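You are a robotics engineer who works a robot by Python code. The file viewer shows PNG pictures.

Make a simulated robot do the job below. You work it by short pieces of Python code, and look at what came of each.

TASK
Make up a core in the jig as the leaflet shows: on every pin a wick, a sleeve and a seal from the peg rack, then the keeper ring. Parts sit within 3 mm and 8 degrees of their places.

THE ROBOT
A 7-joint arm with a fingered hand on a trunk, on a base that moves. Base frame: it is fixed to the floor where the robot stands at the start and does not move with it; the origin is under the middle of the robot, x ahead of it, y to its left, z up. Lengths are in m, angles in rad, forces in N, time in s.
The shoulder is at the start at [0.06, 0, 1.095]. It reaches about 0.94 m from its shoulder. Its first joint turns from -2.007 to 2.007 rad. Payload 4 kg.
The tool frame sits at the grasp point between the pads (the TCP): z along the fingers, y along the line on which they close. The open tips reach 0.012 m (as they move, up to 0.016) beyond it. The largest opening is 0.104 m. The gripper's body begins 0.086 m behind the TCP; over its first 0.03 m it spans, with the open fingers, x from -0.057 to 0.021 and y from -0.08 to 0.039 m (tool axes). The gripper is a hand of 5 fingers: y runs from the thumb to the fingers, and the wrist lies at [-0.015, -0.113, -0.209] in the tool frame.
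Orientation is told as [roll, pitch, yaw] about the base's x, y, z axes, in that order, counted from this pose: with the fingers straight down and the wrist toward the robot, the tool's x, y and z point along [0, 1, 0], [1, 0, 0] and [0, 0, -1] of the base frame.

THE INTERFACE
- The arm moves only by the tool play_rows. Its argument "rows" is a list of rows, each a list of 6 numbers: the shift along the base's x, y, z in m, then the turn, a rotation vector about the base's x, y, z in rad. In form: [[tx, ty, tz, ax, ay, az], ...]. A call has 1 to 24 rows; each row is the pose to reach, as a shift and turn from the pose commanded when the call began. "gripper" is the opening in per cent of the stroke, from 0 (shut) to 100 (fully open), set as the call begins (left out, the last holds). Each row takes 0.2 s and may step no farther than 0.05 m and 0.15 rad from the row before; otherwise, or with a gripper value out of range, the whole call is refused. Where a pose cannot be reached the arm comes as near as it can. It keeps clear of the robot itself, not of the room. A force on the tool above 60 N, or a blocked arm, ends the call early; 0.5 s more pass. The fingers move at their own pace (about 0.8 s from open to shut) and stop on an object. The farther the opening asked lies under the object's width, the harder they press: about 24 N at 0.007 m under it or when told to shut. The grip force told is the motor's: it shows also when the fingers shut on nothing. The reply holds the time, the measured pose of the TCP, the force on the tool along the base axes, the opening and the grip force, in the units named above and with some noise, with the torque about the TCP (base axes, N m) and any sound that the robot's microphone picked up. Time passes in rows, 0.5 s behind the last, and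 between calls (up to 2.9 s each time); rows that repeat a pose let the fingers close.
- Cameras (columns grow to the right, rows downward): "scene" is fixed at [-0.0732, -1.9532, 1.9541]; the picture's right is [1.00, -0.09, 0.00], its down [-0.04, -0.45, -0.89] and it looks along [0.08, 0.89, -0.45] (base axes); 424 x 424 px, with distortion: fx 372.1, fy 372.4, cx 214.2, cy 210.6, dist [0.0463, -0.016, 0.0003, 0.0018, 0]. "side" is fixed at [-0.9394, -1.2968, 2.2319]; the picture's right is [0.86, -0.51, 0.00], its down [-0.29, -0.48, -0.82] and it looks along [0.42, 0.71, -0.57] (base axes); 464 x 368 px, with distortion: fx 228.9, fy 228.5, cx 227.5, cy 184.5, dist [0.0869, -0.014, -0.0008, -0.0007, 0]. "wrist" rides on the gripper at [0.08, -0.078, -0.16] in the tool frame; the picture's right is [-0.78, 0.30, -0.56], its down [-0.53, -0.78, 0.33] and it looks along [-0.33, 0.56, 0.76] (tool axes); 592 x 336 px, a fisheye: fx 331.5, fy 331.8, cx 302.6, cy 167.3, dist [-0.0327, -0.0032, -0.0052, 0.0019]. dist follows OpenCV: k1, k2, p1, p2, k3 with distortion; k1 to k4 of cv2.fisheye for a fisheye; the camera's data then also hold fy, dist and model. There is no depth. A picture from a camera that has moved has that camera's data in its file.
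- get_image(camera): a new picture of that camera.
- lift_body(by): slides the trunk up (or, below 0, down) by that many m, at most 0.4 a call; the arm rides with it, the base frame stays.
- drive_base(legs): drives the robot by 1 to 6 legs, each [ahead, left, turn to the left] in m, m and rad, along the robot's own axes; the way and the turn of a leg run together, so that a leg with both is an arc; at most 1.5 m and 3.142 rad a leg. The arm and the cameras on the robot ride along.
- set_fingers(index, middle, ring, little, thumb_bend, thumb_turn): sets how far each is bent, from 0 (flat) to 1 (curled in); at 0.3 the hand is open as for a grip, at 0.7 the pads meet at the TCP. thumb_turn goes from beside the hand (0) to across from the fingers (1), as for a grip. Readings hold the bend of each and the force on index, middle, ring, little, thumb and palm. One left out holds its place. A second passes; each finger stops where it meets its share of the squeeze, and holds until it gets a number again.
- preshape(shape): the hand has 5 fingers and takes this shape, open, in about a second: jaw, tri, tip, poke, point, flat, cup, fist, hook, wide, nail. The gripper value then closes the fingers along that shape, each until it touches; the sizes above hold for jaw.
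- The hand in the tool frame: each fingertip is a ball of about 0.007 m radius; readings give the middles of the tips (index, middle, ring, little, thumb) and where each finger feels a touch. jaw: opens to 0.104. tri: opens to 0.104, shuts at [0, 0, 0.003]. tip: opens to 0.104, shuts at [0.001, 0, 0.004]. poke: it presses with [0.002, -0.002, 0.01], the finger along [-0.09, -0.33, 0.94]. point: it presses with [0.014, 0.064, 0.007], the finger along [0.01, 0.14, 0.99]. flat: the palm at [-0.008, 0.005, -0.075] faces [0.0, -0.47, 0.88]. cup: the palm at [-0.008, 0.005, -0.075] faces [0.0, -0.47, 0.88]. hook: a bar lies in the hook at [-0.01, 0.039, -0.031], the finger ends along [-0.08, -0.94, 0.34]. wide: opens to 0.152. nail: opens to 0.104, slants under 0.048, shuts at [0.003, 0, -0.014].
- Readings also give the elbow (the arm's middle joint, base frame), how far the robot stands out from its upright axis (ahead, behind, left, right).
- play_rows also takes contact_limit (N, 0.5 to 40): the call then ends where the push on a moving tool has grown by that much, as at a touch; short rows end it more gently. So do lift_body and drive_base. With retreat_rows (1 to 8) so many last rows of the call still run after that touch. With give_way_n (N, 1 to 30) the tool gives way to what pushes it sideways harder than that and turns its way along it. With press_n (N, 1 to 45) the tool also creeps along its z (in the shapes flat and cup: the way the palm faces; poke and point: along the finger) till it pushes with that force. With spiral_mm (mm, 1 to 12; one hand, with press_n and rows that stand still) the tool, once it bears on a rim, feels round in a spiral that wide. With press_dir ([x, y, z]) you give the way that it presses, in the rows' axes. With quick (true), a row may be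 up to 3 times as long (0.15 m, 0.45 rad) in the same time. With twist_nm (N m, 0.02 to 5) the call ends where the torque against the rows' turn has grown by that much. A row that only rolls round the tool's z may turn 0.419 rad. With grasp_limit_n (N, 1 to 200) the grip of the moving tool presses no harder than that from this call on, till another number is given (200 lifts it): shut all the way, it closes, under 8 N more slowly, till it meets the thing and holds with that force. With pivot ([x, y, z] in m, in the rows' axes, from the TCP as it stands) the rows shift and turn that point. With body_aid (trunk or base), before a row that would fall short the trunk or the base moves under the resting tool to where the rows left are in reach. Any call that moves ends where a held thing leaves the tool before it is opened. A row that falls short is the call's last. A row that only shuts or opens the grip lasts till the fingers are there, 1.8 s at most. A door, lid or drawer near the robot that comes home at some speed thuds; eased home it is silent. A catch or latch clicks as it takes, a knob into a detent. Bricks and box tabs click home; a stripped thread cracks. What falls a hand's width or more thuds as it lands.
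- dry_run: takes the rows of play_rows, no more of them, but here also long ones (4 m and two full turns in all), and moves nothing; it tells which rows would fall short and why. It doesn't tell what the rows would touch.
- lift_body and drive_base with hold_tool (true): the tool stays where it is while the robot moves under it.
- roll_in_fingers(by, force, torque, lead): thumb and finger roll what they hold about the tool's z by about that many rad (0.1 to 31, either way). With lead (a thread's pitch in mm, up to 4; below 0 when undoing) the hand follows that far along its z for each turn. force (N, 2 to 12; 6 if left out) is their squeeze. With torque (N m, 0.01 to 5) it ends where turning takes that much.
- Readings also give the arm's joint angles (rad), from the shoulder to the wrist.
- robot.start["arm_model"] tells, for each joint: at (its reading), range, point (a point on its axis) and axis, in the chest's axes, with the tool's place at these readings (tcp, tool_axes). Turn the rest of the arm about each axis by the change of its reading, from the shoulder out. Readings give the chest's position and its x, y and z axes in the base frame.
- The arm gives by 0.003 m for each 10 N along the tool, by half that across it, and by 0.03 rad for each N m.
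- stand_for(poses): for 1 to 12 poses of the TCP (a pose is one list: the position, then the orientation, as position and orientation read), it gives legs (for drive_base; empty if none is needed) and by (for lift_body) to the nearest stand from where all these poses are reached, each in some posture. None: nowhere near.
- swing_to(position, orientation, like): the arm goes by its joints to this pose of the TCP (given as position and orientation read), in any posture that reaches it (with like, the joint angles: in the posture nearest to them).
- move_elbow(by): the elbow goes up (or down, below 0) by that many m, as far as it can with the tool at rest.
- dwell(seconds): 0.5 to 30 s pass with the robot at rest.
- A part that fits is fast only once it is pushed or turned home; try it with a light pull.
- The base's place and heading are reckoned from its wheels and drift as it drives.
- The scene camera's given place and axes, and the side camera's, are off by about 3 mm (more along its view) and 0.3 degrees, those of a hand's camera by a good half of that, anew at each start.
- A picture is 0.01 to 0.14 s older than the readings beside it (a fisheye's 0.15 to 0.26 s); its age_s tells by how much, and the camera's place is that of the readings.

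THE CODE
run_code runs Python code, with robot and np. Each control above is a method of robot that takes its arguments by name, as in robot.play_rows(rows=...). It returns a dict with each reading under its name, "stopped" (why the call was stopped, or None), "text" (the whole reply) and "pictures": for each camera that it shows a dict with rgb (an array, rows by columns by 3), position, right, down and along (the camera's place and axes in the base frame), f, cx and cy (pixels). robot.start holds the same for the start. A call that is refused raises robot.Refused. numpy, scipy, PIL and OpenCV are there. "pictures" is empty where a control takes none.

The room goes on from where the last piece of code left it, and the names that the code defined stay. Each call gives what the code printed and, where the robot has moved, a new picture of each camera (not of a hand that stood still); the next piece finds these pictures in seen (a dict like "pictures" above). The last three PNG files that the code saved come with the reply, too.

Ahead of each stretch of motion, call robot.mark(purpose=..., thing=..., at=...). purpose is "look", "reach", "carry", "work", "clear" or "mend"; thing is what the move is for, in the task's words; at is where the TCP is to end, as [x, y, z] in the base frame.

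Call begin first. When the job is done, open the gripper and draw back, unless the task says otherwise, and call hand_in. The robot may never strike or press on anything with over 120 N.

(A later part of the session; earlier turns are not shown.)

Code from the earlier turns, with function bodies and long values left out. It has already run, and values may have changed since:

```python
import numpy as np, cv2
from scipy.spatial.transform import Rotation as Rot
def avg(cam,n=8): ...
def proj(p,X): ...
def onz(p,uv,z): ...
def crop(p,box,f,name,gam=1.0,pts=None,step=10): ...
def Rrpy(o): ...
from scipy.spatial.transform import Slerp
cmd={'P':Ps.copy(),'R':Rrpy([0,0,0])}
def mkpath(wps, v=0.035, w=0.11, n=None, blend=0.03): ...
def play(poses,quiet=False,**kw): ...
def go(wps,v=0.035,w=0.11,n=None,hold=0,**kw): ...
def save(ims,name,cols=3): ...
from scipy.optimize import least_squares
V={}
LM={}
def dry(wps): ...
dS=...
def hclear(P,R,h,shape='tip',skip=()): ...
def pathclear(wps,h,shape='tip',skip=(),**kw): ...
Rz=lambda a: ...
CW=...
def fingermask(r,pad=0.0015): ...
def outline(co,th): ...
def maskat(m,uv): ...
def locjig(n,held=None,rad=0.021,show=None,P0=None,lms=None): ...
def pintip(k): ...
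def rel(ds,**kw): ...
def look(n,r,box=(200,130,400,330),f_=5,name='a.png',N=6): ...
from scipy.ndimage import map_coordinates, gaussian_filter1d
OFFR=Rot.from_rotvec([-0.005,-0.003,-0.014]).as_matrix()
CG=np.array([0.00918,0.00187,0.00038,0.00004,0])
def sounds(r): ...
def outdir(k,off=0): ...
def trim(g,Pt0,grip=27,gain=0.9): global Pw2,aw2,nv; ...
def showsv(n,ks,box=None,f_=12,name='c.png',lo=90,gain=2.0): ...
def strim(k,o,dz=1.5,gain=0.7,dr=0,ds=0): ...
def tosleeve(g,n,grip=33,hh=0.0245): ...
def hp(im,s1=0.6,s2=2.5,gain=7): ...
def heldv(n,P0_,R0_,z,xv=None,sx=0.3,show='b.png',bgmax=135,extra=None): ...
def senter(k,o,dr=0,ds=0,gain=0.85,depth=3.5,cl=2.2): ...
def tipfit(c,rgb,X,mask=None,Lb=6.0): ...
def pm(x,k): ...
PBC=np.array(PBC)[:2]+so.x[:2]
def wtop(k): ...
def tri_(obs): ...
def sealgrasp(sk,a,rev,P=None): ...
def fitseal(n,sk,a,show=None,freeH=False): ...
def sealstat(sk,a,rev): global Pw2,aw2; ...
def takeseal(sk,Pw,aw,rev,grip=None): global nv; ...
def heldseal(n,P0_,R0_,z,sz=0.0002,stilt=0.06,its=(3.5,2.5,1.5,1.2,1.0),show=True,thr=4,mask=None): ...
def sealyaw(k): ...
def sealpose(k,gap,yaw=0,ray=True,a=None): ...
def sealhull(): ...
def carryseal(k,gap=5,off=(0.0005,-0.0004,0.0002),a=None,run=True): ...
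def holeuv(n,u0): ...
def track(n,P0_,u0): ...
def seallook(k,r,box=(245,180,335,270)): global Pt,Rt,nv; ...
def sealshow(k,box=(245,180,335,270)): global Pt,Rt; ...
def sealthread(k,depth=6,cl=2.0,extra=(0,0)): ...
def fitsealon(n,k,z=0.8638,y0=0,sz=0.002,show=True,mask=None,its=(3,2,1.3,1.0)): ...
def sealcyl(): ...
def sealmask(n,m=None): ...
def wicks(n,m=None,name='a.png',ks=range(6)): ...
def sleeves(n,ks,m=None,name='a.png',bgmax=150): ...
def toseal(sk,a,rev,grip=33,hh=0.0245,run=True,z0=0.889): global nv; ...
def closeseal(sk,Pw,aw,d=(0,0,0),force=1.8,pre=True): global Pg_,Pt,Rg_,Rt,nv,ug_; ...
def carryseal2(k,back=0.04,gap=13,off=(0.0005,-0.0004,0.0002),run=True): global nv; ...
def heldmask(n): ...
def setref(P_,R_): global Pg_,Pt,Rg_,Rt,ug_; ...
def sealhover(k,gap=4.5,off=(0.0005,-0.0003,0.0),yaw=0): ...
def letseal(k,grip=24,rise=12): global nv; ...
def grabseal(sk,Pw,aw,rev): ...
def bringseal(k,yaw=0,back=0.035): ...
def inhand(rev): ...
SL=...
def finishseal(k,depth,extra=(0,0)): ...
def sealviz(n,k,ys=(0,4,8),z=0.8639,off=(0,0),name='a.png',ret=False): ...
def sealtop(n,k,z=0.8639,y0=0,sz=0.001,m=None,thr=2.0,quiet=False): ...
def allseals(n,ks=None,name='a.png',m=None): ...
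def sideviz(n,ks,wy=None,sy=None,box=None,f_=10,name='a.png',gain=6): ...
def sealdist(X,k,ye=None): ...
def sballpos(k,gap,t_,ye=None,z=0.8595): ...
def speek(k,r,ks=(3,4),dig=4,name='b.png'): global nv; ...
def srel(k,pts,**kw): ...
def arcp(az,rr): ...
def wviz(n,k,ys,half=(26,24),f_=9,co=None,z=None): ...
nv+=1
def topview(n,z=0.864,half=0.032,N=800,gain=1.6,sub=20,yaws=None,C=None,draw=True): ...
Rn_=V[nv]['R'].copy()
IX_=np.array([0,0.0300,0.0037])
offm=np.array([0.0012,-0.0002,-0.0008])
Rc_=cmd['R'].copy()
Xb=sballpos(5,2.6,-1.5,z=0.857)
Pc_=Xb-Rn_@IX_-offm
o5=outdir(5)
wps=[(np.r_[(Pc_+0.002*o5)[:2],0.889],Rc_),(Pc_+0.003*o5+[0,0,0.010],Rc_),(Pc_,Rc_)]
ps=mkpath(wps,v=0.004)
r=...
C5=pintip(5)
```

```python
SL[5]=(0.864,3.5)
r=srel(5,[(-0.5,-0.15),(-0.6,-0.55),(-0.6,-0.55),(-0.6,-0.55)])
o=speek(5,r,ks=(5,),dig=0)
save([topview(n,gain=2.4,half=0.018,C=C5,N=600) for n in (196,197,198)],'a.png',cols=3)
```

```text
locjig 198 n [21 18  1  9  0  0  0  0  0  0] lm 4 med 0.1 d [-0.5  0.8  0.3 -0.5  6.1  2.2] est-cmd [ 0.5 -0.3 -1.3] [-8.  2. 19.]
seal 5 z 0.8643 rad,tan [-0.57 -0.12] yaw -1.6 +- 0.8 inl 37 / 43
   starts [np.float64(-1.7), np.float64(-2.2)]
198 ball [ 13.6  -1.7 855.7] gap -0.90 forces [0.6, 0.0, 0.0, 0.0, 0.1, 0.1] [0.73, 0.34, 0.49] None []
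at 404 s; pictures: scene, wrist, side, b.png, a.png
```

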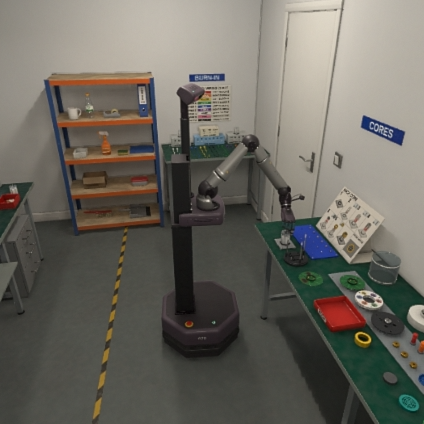

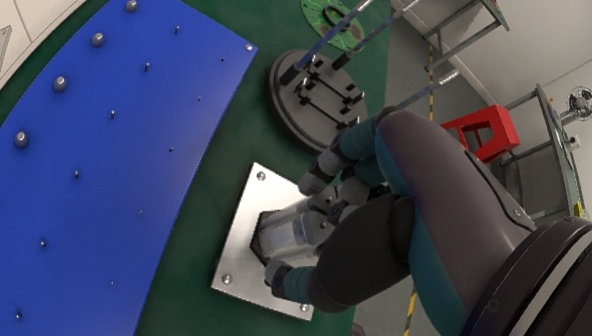

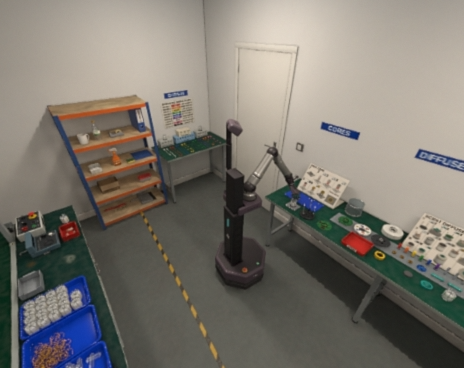

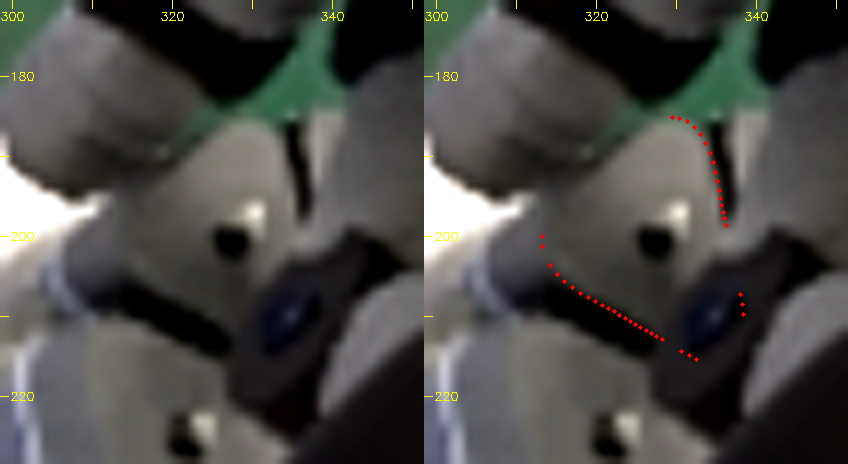

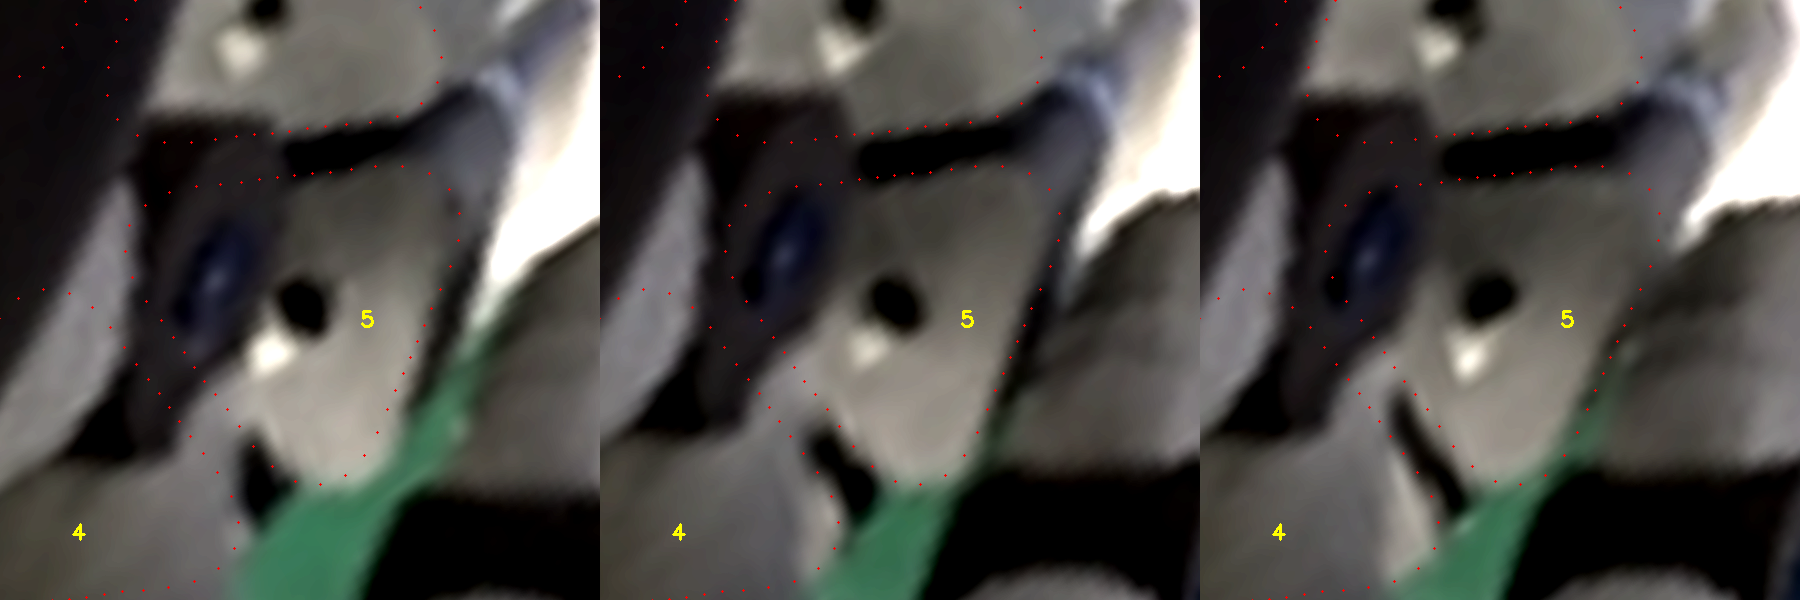

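```python
SC=avg('scene',16); SD=avg('side',16)
save([crop(SC['rgb'],(305,285,405,385),9,None),crop(SD['rgb'],(330,215,430,315),9,None)],'a.png',cols=2)
print(dS if 'dS' in globals() else None)
print(robot.start.keys())
print({k:np.round(v,4) for k,v in LM.items()})
```

```text
[ 1.6671 -0.9092]
dict_keys(['stopped', 'text', 'time_s', 'position', 'orientation', 'ft_force', 'torque', 'opening', 'finger_force', 'shape', 'bend', 'finger forces', 'fingertips', 'joint angles', 'elbow', 'trunk travel left (down, up)', 'robot x, y, heading', 'stands out', 'chest position', 'chest axes', 'pictures', 'arm_model'])
{'g3': array([ 0.7219, -0.1346,  0.7926]), 'g4': array([ 0.7286, -0.1878,  0.792 ]), 'g5': array([ 0.7348, -0.2418,  0.7922]), 'gs1': array([ 0.7902, -0.4523,  0.7843]), 'gs2': array([ 0.6593, -0.4684,  0.7837]), 'lc': array([ 0.8196, -0.2934,  0.8379]), 'rBR': array([ 0.7544, -0.2749,  0.7868]), 'rFR': array([ 0.6151, -0.2917,  0.7868]), 's3': array([ 0.627 , -0.1328,  0.7984]), 's4': array([ 0.6298, -0.1898,  0.7984]), 's5': array([ 0.6346, -0.2546,  0.7984]), 't0': array([ 0.7211, -0.3593,  0.8575]), 't1': array([ 0.7286, -0.3751,  0.8574]), 't2': array([ 0.7185, -0.3897,  0.8575]), 't3': array([ 0.7009, -0.3883,  0.8574]), 'w4': array([ 0.6745, -0.1947,  0.8315]), 'w5': array([ 0.6809, -0.2484,  0.8315]), 's2': array([ 0.6175, -0.0604,  0.7983]), 'w3': array([ 0.6682, -0.1409,  0.8314]), 'jBR': array([ 0.5404, -0.1744,  0.7887]), 'jc1': array([ 0.5514, -0.1827,  0.7882]), 'jFR': array([ 0.4706, -0.1829,  0.7887]), 'jc2': array([ 0.4625, -0.1939,  0.7881]), 'u0': array([ 0.634 , -0.3624,  0.8573]), 'u1': array([ 0.6255, -0.347 ,  0.8573]), 'u2': array([ 0.6079, -0.3466,  0.8575]), 'u4': array([ 0.6072, -0.3772,  0.8574]), 's0': array([0.6068, 0.0364, 0.7984]), 's1':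 array([ 0.609 , -0.0158,  0.7984]), 'w0': array([0.649 , 0.0205, 0.8315]), 'w1': array([ 0.6554, -0.0333,  0.8315]), 'w2': array([ 0.6619, -0.0872,  0.8315]), 'g0': array([0.7034, 0.0272, 0.7922]), 'g1': array([ 0.7094, -0.0269,  0.7922]), 'g2': array([ 0.7159, -0.0808,  0.7922]), 'rBL': array([0.7141, 0.0635, 0.7868]), 'jBL': array([ 0.5293, -0.0843,  0.7886]), 'jc0': array([ 0.5384, -0.0736,  0.7883]), 'jc3': array([ 0.4494, -0.0848,  0.7881]), 'jFL': array([ 0.4598, -0.0933,  0.7885]), 'p1': array([ 0.5669, -0.2712,  0.9275]), 'p3': array([ 0.525 , -0.3465,  0.9278]), 'rFL': array([0.5748, 0.0471, 0.7868])}
at 404 s; pictures: a.png
```

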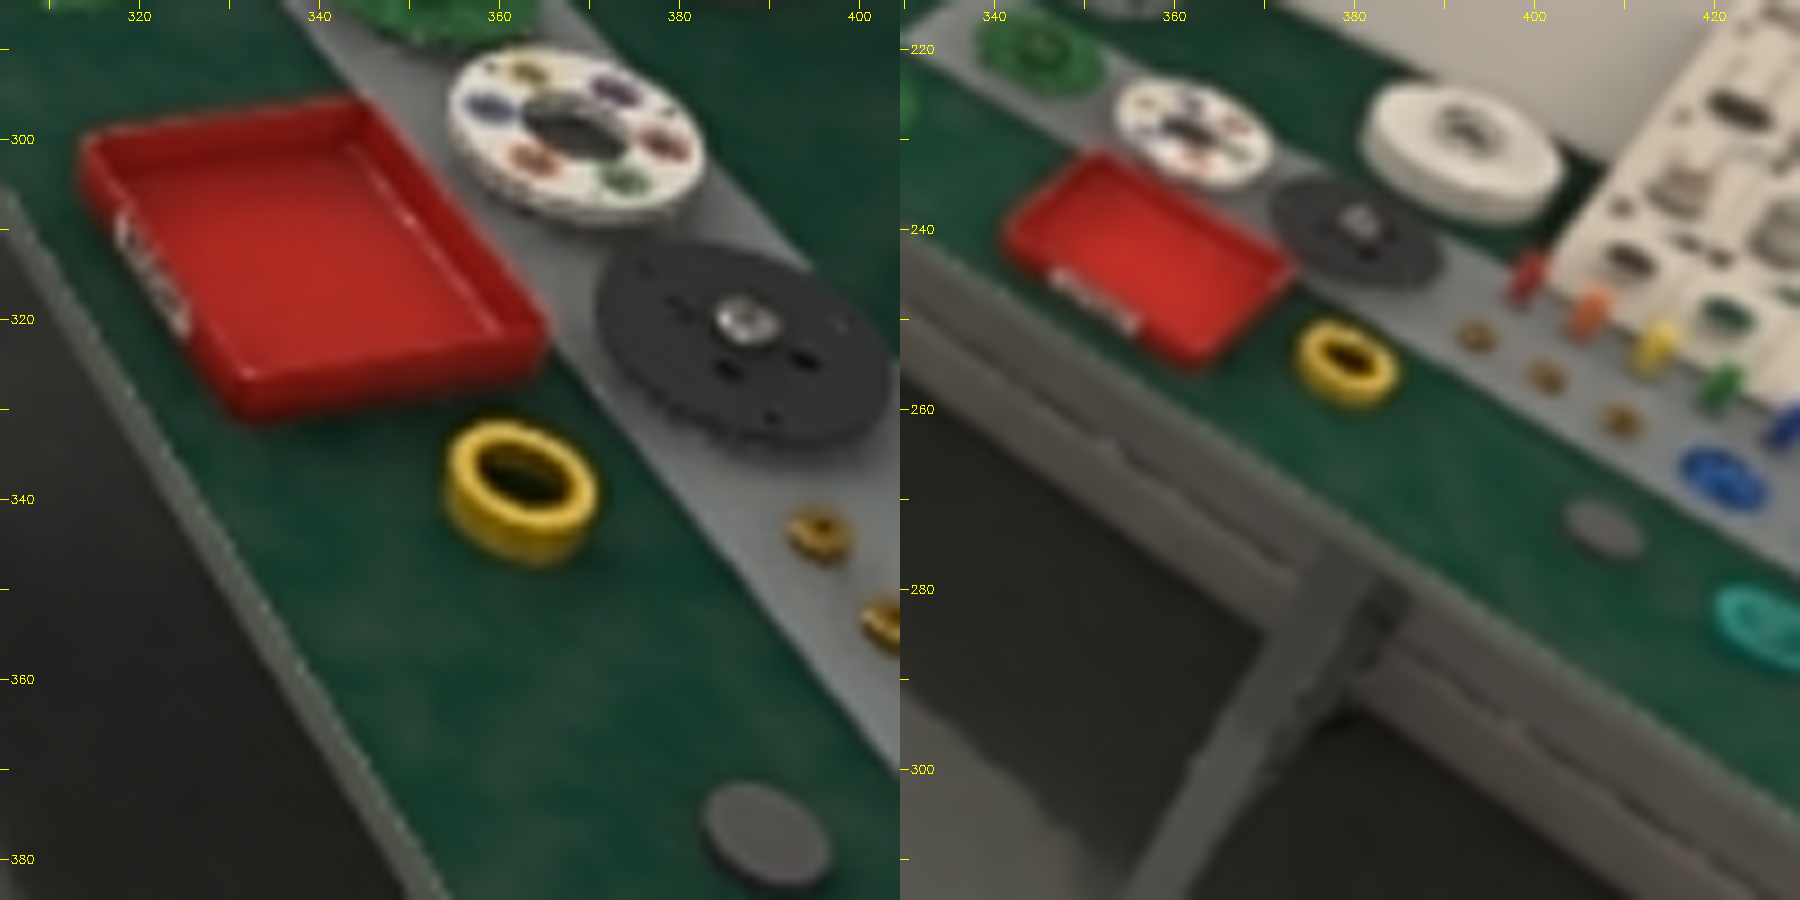

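```python
uS=np.array([362.6,337.0]); uD=np.array([379.3,254.1])
for z in (0.795,0.80,0.805): print(z,onz(SC,[uS-dS],z),onz(SC,[uS],z),onz(SD,[uD],z))
so=least_squares(lambda X:np.r_[proj(SC,X)[0]+dS-uS,proj(SD,X)[0]-uD],[0.63,-0.88,0.8]); print(so.x,so.fun)
ims=[crop(V[190]['W']['rgb'],(370,0,510,140),7,None),crop(V[189]['W']['rgb'],(355,0,495,140),7,None)]
save(ims,'a.png',cols=2)
ims=[crop(V[n]['W']['rgb'],b,9,None) for n,b in ((175,(400,70,510,190)),(178,(410,75,520,195)))]
save(ims,'b.png',cols=2)
```

```text
0.795 [[ 0.627  -0.8788  0.795 ]] [[ 0.6359 -0.8746  0.795 ]] [[ 0.6379 -0.8782  0.795 ]]
0.8 [[ 0.624  -0.8834  0.8   ]] [[ 0.6329 -0.8793  0.8   ]] [[ 0.6324 -0.8797  0.8   ]]
0.805 [[ 0.621  -0.8881  0.805 ]] [[ 0.6298 -0.8839  0.805 ]] [[ 0.6269 -0.8812  0.805 ]]
[ 0.6251 -0.8825  0.8006] [ 0.1808 -0.3021 -0.1713  0.6195]
at 404 s; pictures: a.png, b.png
```

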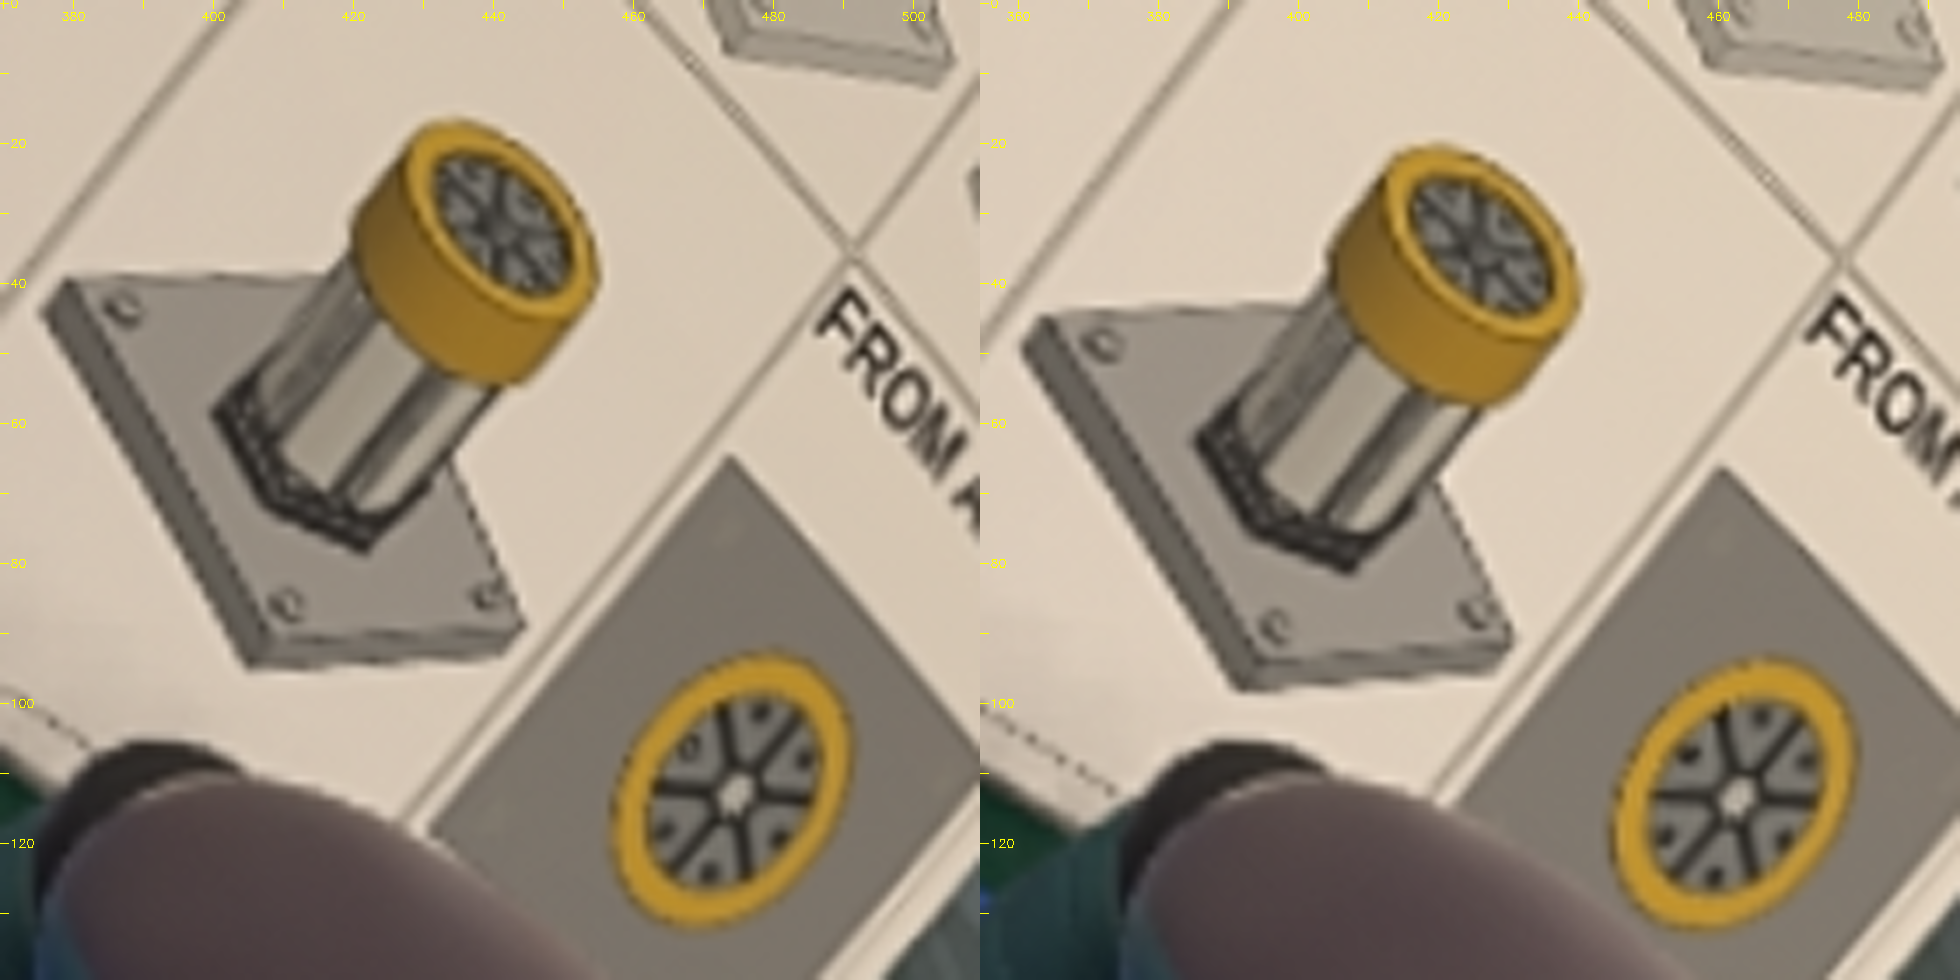

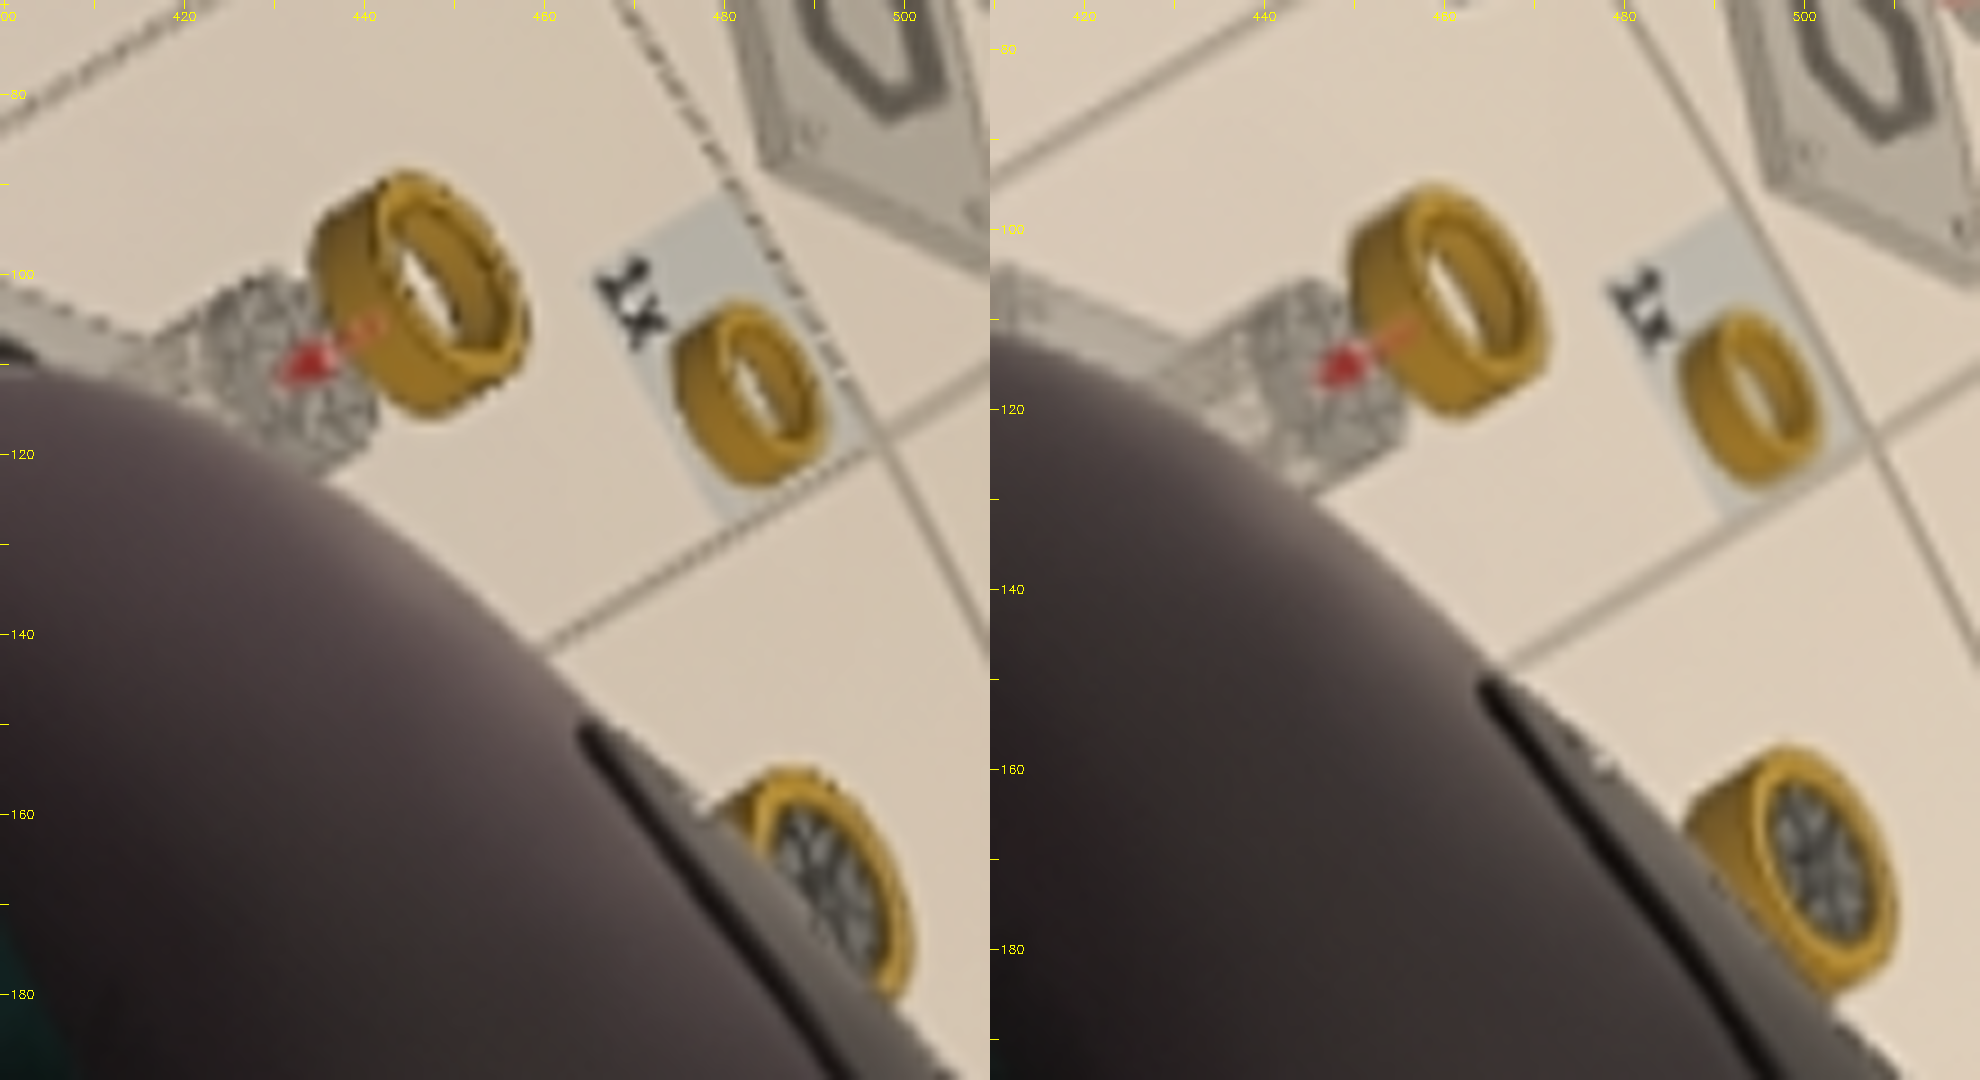

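```python
def topview2(n,z,half=0.036,N=800,gain=1.6,sub=20,C=None):
    C=PBC if C is None else C
    im=topview(n,z=z,half=half,N=N,gain=gain,sub=sub,C=C,draw=False); px=lambda q:(int(round((q[0]-C[0]+half)/(2*half)*(N-1))),int(round((half-(q[1]-C[1]))/(2*half)*(N-1))))
    for k in range(6):
        for co,col in ((CW,(0,0,255)),(CG*1.03,(255,0,0))):
            p=outline(co,np.radians(np.arange(115,246,8.)))[0]@Rz(np.radians(sealyaw(k))).T+wtop(k)
            for q in p: cv2.circle(im,px(q),1,col,-1)
        cv2.putText(im,str(k),px(pintip(k)),0,0.7,(255,255,0),2)
    return im
save([topview2(195,0.7965),topview2(198,0.7965),topview2(180,0.7965),topview2(179,0.7965),topview2(188,0.7965),topview2(184,0.7965)],'a.png',cols=3)
```

```text
at 404 s; pictures: none, as the robot has not moved
```

View a.png

```text
The path a.png is not an absolute path, it should start with `/`. Maybe you meant /a.png?
```

```python
save([topview2(n,0.7965,N=620) for n in (195,198,180,179,188,184)],'c.png',cols=3)
import os; print(os.getcwd())
```

```text
/workdir/runs/start0
at 404 s; pictures: c.png
```

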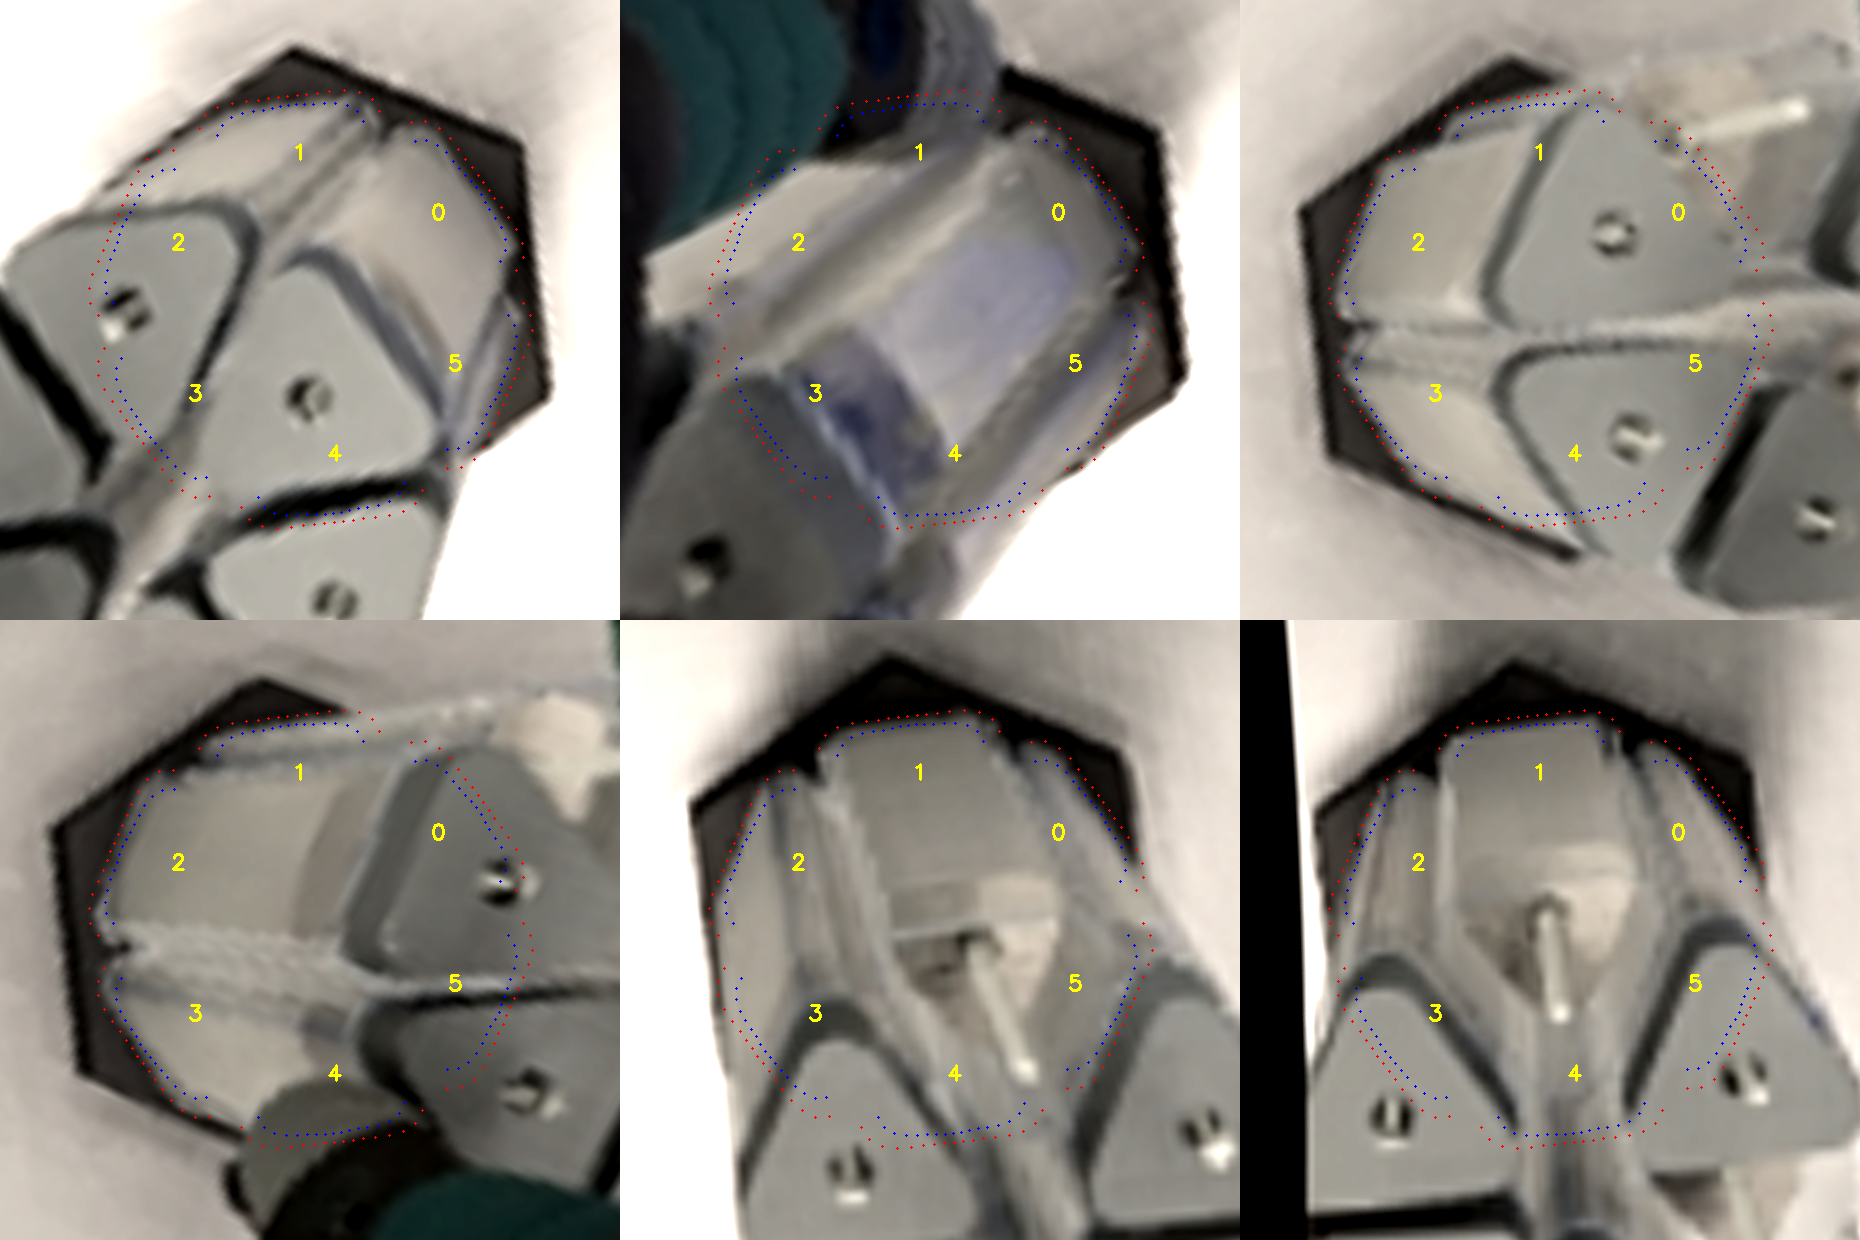

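```python
def botyaw(n,k,z=0.7965,span=5.0,thr=25):
    c=V[n]['c']; g=V[n]['W']['rgb'].astype(float).mean(2); m=fingermask(V[n]['r'],0.002)
    ts=np.arange(-span,span+.01,0.5); rs=np.arange(4.0,9.6,0.1); X0=np.r_[wtop(k)[:2],z]; o,t=outdir(k),outdir(k,90); out=[]
    for t_ in ts:
        uv=proj(c,X0+1e-3*(rs[:,None]*o+t_*t))
        if (uv[:,1]>333).any() or maskat(m,uv).any(): continue
        p=map_coordinates(g,[uv[:,1],uv[:,0]],order=3); hi,lo=p[:12].mean(),p[-6:].mean()
        if hi-lo<thr or lo>0.55*hi: continue
        i=np.where(p>lo+0.5*(hi-lo))[0].max()
        if i>=len(rs)-1: continue
        out.append((t_,rs[i]+0.1*(p[i]-lo-0.5*(hi-lo))/(p[i]-p[i+1])))
    if len(out)<12: return None
    out=np.array(out); cf=np.polyfit(out[:,0],out[:,1]+0.012*out[:,0]**2,1); res=out[:,1]+0.012*out[:,0]**2-np.polyval(cf,out[:,0])
    return round(-np.degrees(np.arctan(cf[0])),1),round(cf[1],1),len(out),round(res.std(),2)
for k in range(6):
    L=[]
    for n in range(174,199):
        if 'c' not in V[n] or np.linalg.norm(V[n]['P'][:2]-PBC[:2])>0.07: continue
        d=V[n]['c']['position']-wtop(k); a=np.degrees(np.arccos(d[:2]@outdir(k)[:2]/np.linalg.norm(d[:2])))
        if a>68: continue
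        f=botyaw(n,k)
        if f: L.append((n,int(a))+tuple(float(x) for x in f))
    print(k,L)
```

```text
0 [(192, 7, 3.5, 6.5, 20.0, 0.23), (193, 18, 2.2, 6.6, 21.0, 0.12), (194, 18, 1.5, 6.7, 21.0, 0.16), (195, 20, 2.5, 6.7, 21.0, 0.21), (196, 6, 2.6, 6.7, 21.0, 0.22), (197, 8, 3.0, 6.6, 21.0, 0.27), (198, 8, 5.4, 6.8, 21.0, 0.18)]
1 [(184, 0, 1.1, 7.0, 21.0, 0.11), (185, 18, 0.4, 7.2, 21.0, 0.12), (186, 17, -1.0, 7.2, 21.0, 0.07), (187, 17, 1.1, 7.2, 21.0, 0.1), (188, 14, -1.0, 7.2, 21.0, 0.07), (192, 59, 2.1, 6.9, 21.0, 0.21), (193, 49, 1.4, 6.8, 21.0, 0.21), (194, 50, -0.1, 6.9, 21.0, 0.17), (195, 53, 0.2, 6.8, 21.0, 0.22)]
2 [(174, 31, 2.9, 7.1, 21.0, 0.18), (175, 36, 2.0, 7.1, 21.0, 0.16), (176, 33, 4.3, 7.2, 21.0, 0.24), (177, 33, 3.2, 7.1, 21.0, 0.13), (178, 23, 6.4, 7.2, 21.0, 0.22), (179, 21, 6.3, 7.0, 21.0, 0.35), (180, 27, 3.2, 7.1, 21.0, 0.15), (185, 50, 2.0, 7.3, 18.0, 0.2), (186, 52, 3.6, 7.2, 19.0, 0.26), (187, 52, 2.9, 7.3, 20.0, 0.22), (188, 55, -1.3, 7.2, 15.0, 0.15)]
3 [(174, 37, 10.0, 7.1, 21.0, 0.27), (175, 39, 7.8, 7.1, 21.0, 0.21), (176, 42, 8.5, 7.1, 21.0, 0.22), (177, 41, 7.7, 7.1, 21.0, 0.27), (178, 46, 6.7, 7.1, 21.0, 0.18), (179, 49, -3.5, 7.1, 21.0, 0.25), (180, 46, -3.7, 7.1, 21.0, 0.19)]
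4 []
5 []
at 404 s; pictures: none, as the robot has not moved
```

```python
RC=np.array([0.626,-0.882,0.801])
print('tray',onz(SC,np.array([[332,326],[365,320],[314,300],[344,296]])-dS,0.807))
print('grey plate edge',onz(SC,np.array([[372,331],[390,352],[405,370]])-dS,0.780))
print('bench edge',onz(SC,np.array([[306,308],[330,347],[352,382]])-dS,0.777))
for y1,y2 in ((-45,35),(-45,0),(-30,90),(-45,140)):
    poses=[[0.626,-0.882,0.795,0,0,np.radians(y1)],[0.626,-0.882,0.90,0,0,np.radians(y1)],[0.5006,-0.1339,0.86,0,0,np.radians(y2)],[0.5006,-0.1339,0.97,0,0,np.radians(y2)]]
    q=robot.stand_for(poses=[[float(x) for x in p] for p in poses]); print(y1,y2,{k:v for k,v in q.items() if k!='pictures'})
```

```text
tray [[ 0.52   -0.8216  0.807 ]
 [ 0.6723 -0.799   0.807 ]
 [ 0.4987 -0.6578  0.807 ]
 [ 0.6458 -0.6422  0.807 ]]
grey plate edge [[ 0.69   -0.836   0.78  ]
 [ 0.7081 -0.9479  0.78  ]
 [ 0.7202 -1.0327  0.78  ]]
bench edge [[ 0.4594 -0.6738  0.777 ]
 [ 0.4847 -0.9026  0.777 ]
 [ 0.5042 -1.0651  0.777 ]]
-45 35 {'stopped': None, 'text': 'legs: [[0.15, -0.375, 0.0]]\nby: 0.0', 'legs': [[0.15, -0.375, 0.0]], 'by': 0.0}
-45 0 {'stopped': None, 'text': 'legs: [[0.15, -0.375, 0.0]]\nby: 0.0', 'legs': [[0.15, -0.375, 0.0]], 'by': 0.0}
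-30 90 {'stopped': None, 'text': 'legs: [[0.15, -0.375, 0.0]]\nby: 0.0', 'legs': [[0.15, -0.375, 0.0]], 'by': 0.0}
-45 140 {'stopped': None, 'text': 'legs: [[0.15, -0.375, 0.0]]\nby: 0.0', 'legs': [[0.15, -0.375, 0.0]], 'by': 0.0}
at 404 s; pictures: scene, wrist, side
```

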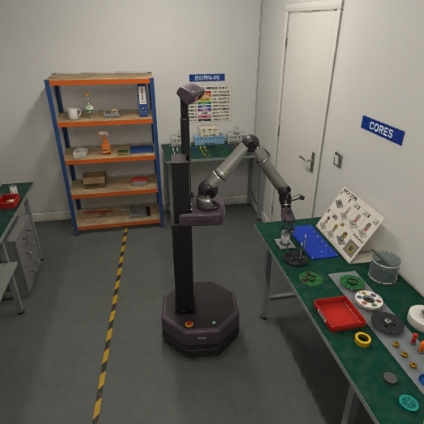

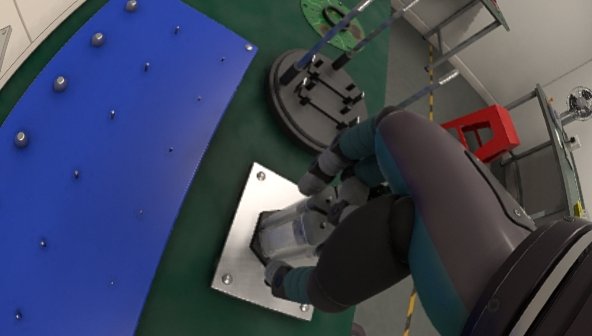

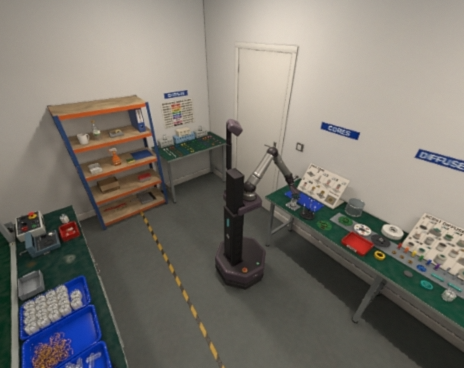

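```python
SL[5]=(0.864,-2.0); sealcyl()
c0=cmd['P'].copy(); Rc_=cmd['R'].copy(); o5,t5=outdir(5),outdir(5,90)
Pe=np.array([0.482,-0.146,0.905]); Re=Rz(np.radians(8))@Rc_
robot.mark(purpose='clear',thing='seal',at=[float(x) for x in Pe])
ps=[(c0+0.0012*o5+0.00025*t5,Rc_),(c0+0.0032*o5+0.00025*t5,Rc_),(c0+0.005*o5+[0,0,0.004],Rc_),(c0+0.0055*o5+[0,0,0.016],Rc_),(c0+0.004*o5+[0,0,0.030],Rc_),(np.r_[(0.7*c0+0.3*Pe)[:2],0.900],Rz(np.radians(2.5))@Rc_),(np.r_[(0.25*c0+0.75*Pe)[:2],0.904],Rz(np.radians(6))@Rc_),(Pe,Re),(Pe,Re),(Pe,Re)]
print([hclear(P,OFFR.T@R,0.031,'tip')[0] for P,R in ps[1:8]])
r=play(ps,quiet=True); print(r['stopped'],sounds(r))
nv+=1; look(nv,r,name=None,N=12); locjig(nv,rad=0.029); o=allseals(nv,[0,1,2,3,4,5],name=None)
save([topview(nv,gain=1.7),topview2(nv,0.7965)],'a.png',cols=2); print([(k,botyaw(nv,k)) for k in (0,1,5)])
```

```text
[(2.3, 'G5', 'f1'), (4.4, 'S5', 'f1'), (7.4, 'S5', 'f1'), (17.1, 'pin5', 'f1'), (23.3, 'pin4', 'f1'), (26.3, 'pin1', 't1'), (27.5, 'pin2', 't1')]
None []
locjig 199 n [21 21  9  7  0  0  0  0  0  0] lm 4 med 0.08 d [ 1.5  1.5 -0.6 -1.5  1.3 -0.4] est-cmd [ 1.7  0.2 -1.9] [-9. -6. 13.]
seal 0 z 0.8643 rad,tan [-0.39  0.37] yaw 0.8 +- 0.5 inl 66 / 75
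seal 1 z 0.8621 rad,tan [-0.41  0.72] yaw -0.1 +- 0.4 inl 78 / 86
seal 2 z 0.8644 rad,tan [-0.19 -0.1 ] yaw 0.5 +- 0.4 inl 83 / 89
seal 3 z 0.8634 rad,tan [0.5  0.01] yaw 2.2 +- 0.5 inl 69 / 79
seal 4 z 0.8633 rad,tan [ 0.3  -0.03] yaw 0.4 +- 0.4 inl 81 / 90
seal 5 z 0.8644 rad,tan [-0.41 -0.06] yaw -2.7 +- 0.4 inl 84 / 90
[(0, (np.float64(2.5), np.float64(6.5), 21, np.float64(0.13))), (1, (np.float64(2.8), np.float64(6.8), 21, np.float64(0.19))), (5, None)]
at 406 s; pictures: scene, wrist, side, a.png
```

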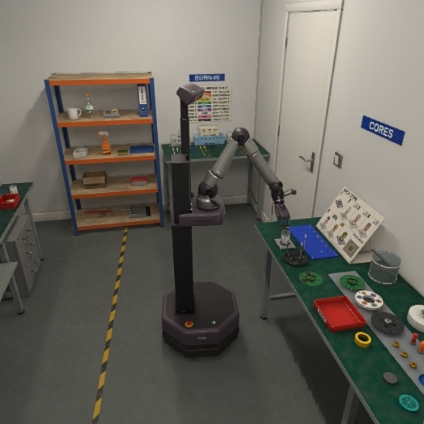

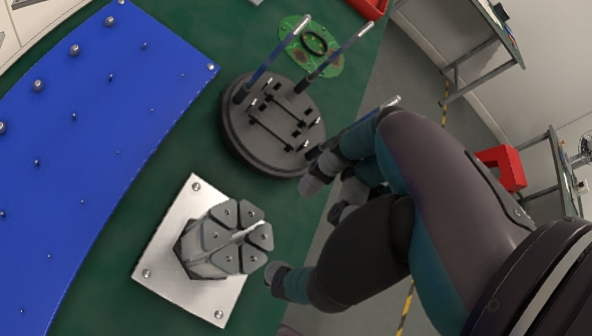

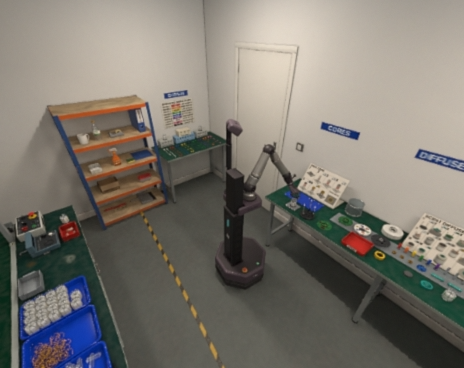

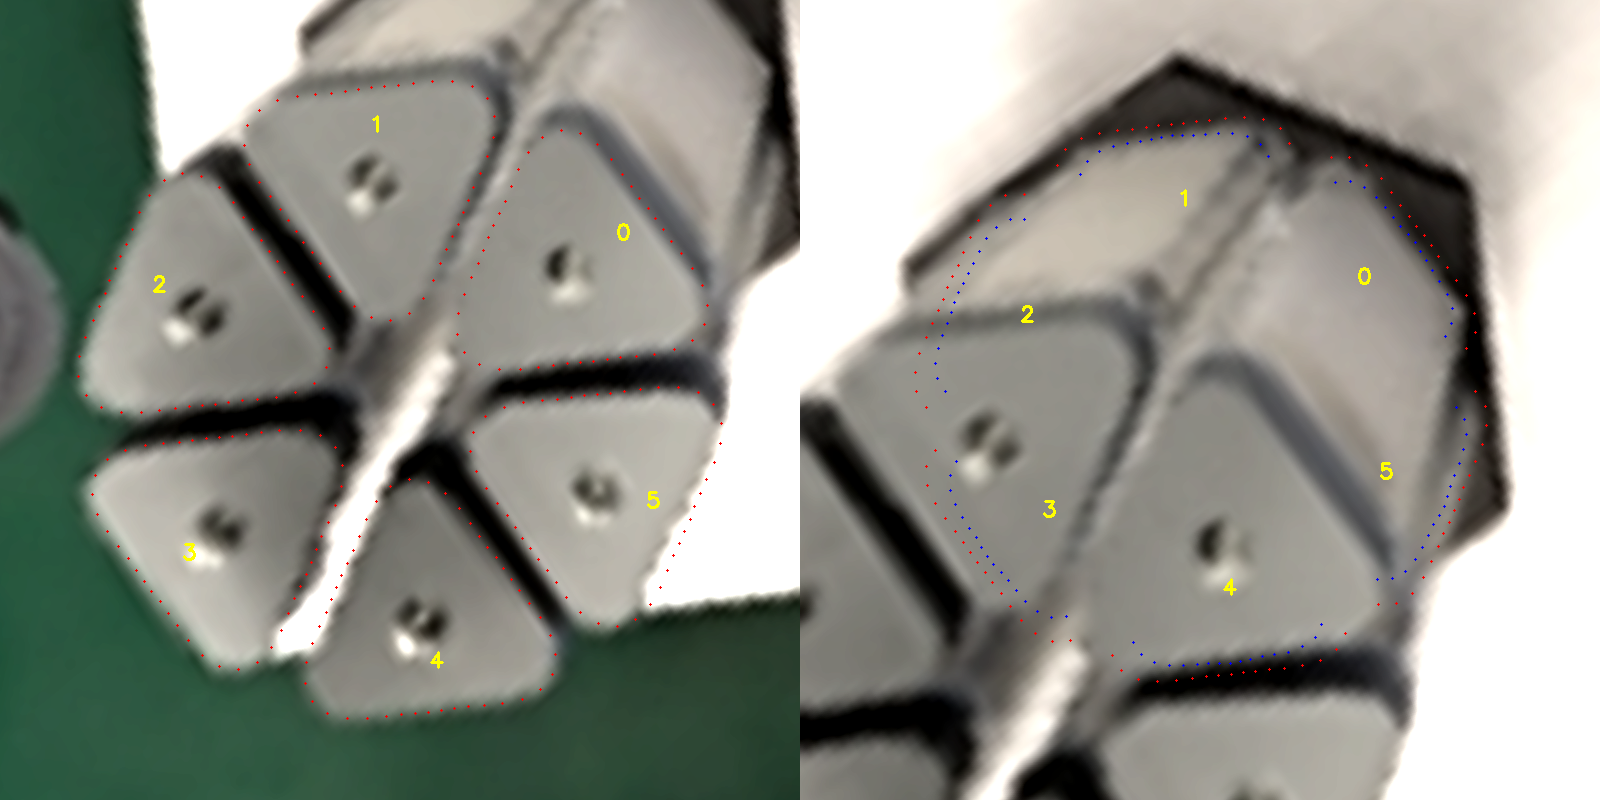

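```python
print('stool',onz(V[199]['c'],[[500,165]],0.25),onz(V[199]['c'],[[505,190]],0.0))
SL.update({0:(0.864,0.8),1:(0.864,0),2:(0.864,0.5),3:(0.864,2.2),4:(0.864,0.4),5:(0.864,-2.7)}); sealcyl()
R45=OFFR@Rrpy([0,0,np.radians(-48)])
wps=[(np.array([0.484,-0.150,0.96]),Slerp([0,1],Rot.from_matrix([cmd['R'],R45]))(0.4).as_matrix()),(np.array([0.50,-0.19,0.99]),R45)]
print(pathclear(wps,0.031,'tip'))
if dry(wps):
    robot.mark(purpose='reach',thing='keeper ring',at=[0.626,-0.882,0.795])
    r=go(wps,v=0.03,w=0.125,quiet=True); print(r['stopped'],r['position'],r['joint angles'])
    r=robot.preshape(shape='tri'); print(r['text'])
```

```text
stool [[-0.9926 -1.9922  0.25  ]] [[-1.587 -2.353  0.   ]]
(30.1, 'pin2', 't1', 0, 19)
every row is in reach
None [0.4976, -0.1898, 0.9887] [0.267, 0.295, -0.059, 1.991, -0.848, 0.387, 1.246]
time_s: 409.2
position: [0.4977, -0.1896, 0.9888]
orientation: [0.009, -0.011, -0.841]
ft_force: [-0.5, -0.2, 0.3]
torque: [0.0, 0.0, 0.02]
opening: 0.1001
finger_force: 0.1
shape: tri
bend: [0.3, 0.35, 0.95, 0.97, 0.29, 0.98]
finger forces: [0.1, 0.1, 0.0, 0.1, 0.1, 0.1]
fingertips: [[0.0079, 0.0577, 0.0032], [-0.0095, 0.0518, 0.0037], [-0.0247, -0.0071, -0.0563], [-0.0369, -0.0082, -0.0619], [-0.0001, -0.0604, 0.0001]]
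joint angles: [0.267, 0.295, -0.059, 1.991, -0.848, 0.387, 1.244]
elbow: [0.157, -0.0296, 1.4252]
trunk travel left (down, up): [-0.671, 0.319]
robot x, y, heading: [0.0017, -0.0054, -0.003]
stands out: [0.555, 0.276, 0.276, 0.276]
chest position: [0.0025, 0.0011, 1.0917]
chest axes: [[1.0, 0.0, -0.0011], [0.0, 1.0, -0.0002], [0.0011, 0.0002, 1.0]]
at 409 s; pictures: scene, wrist, side
```

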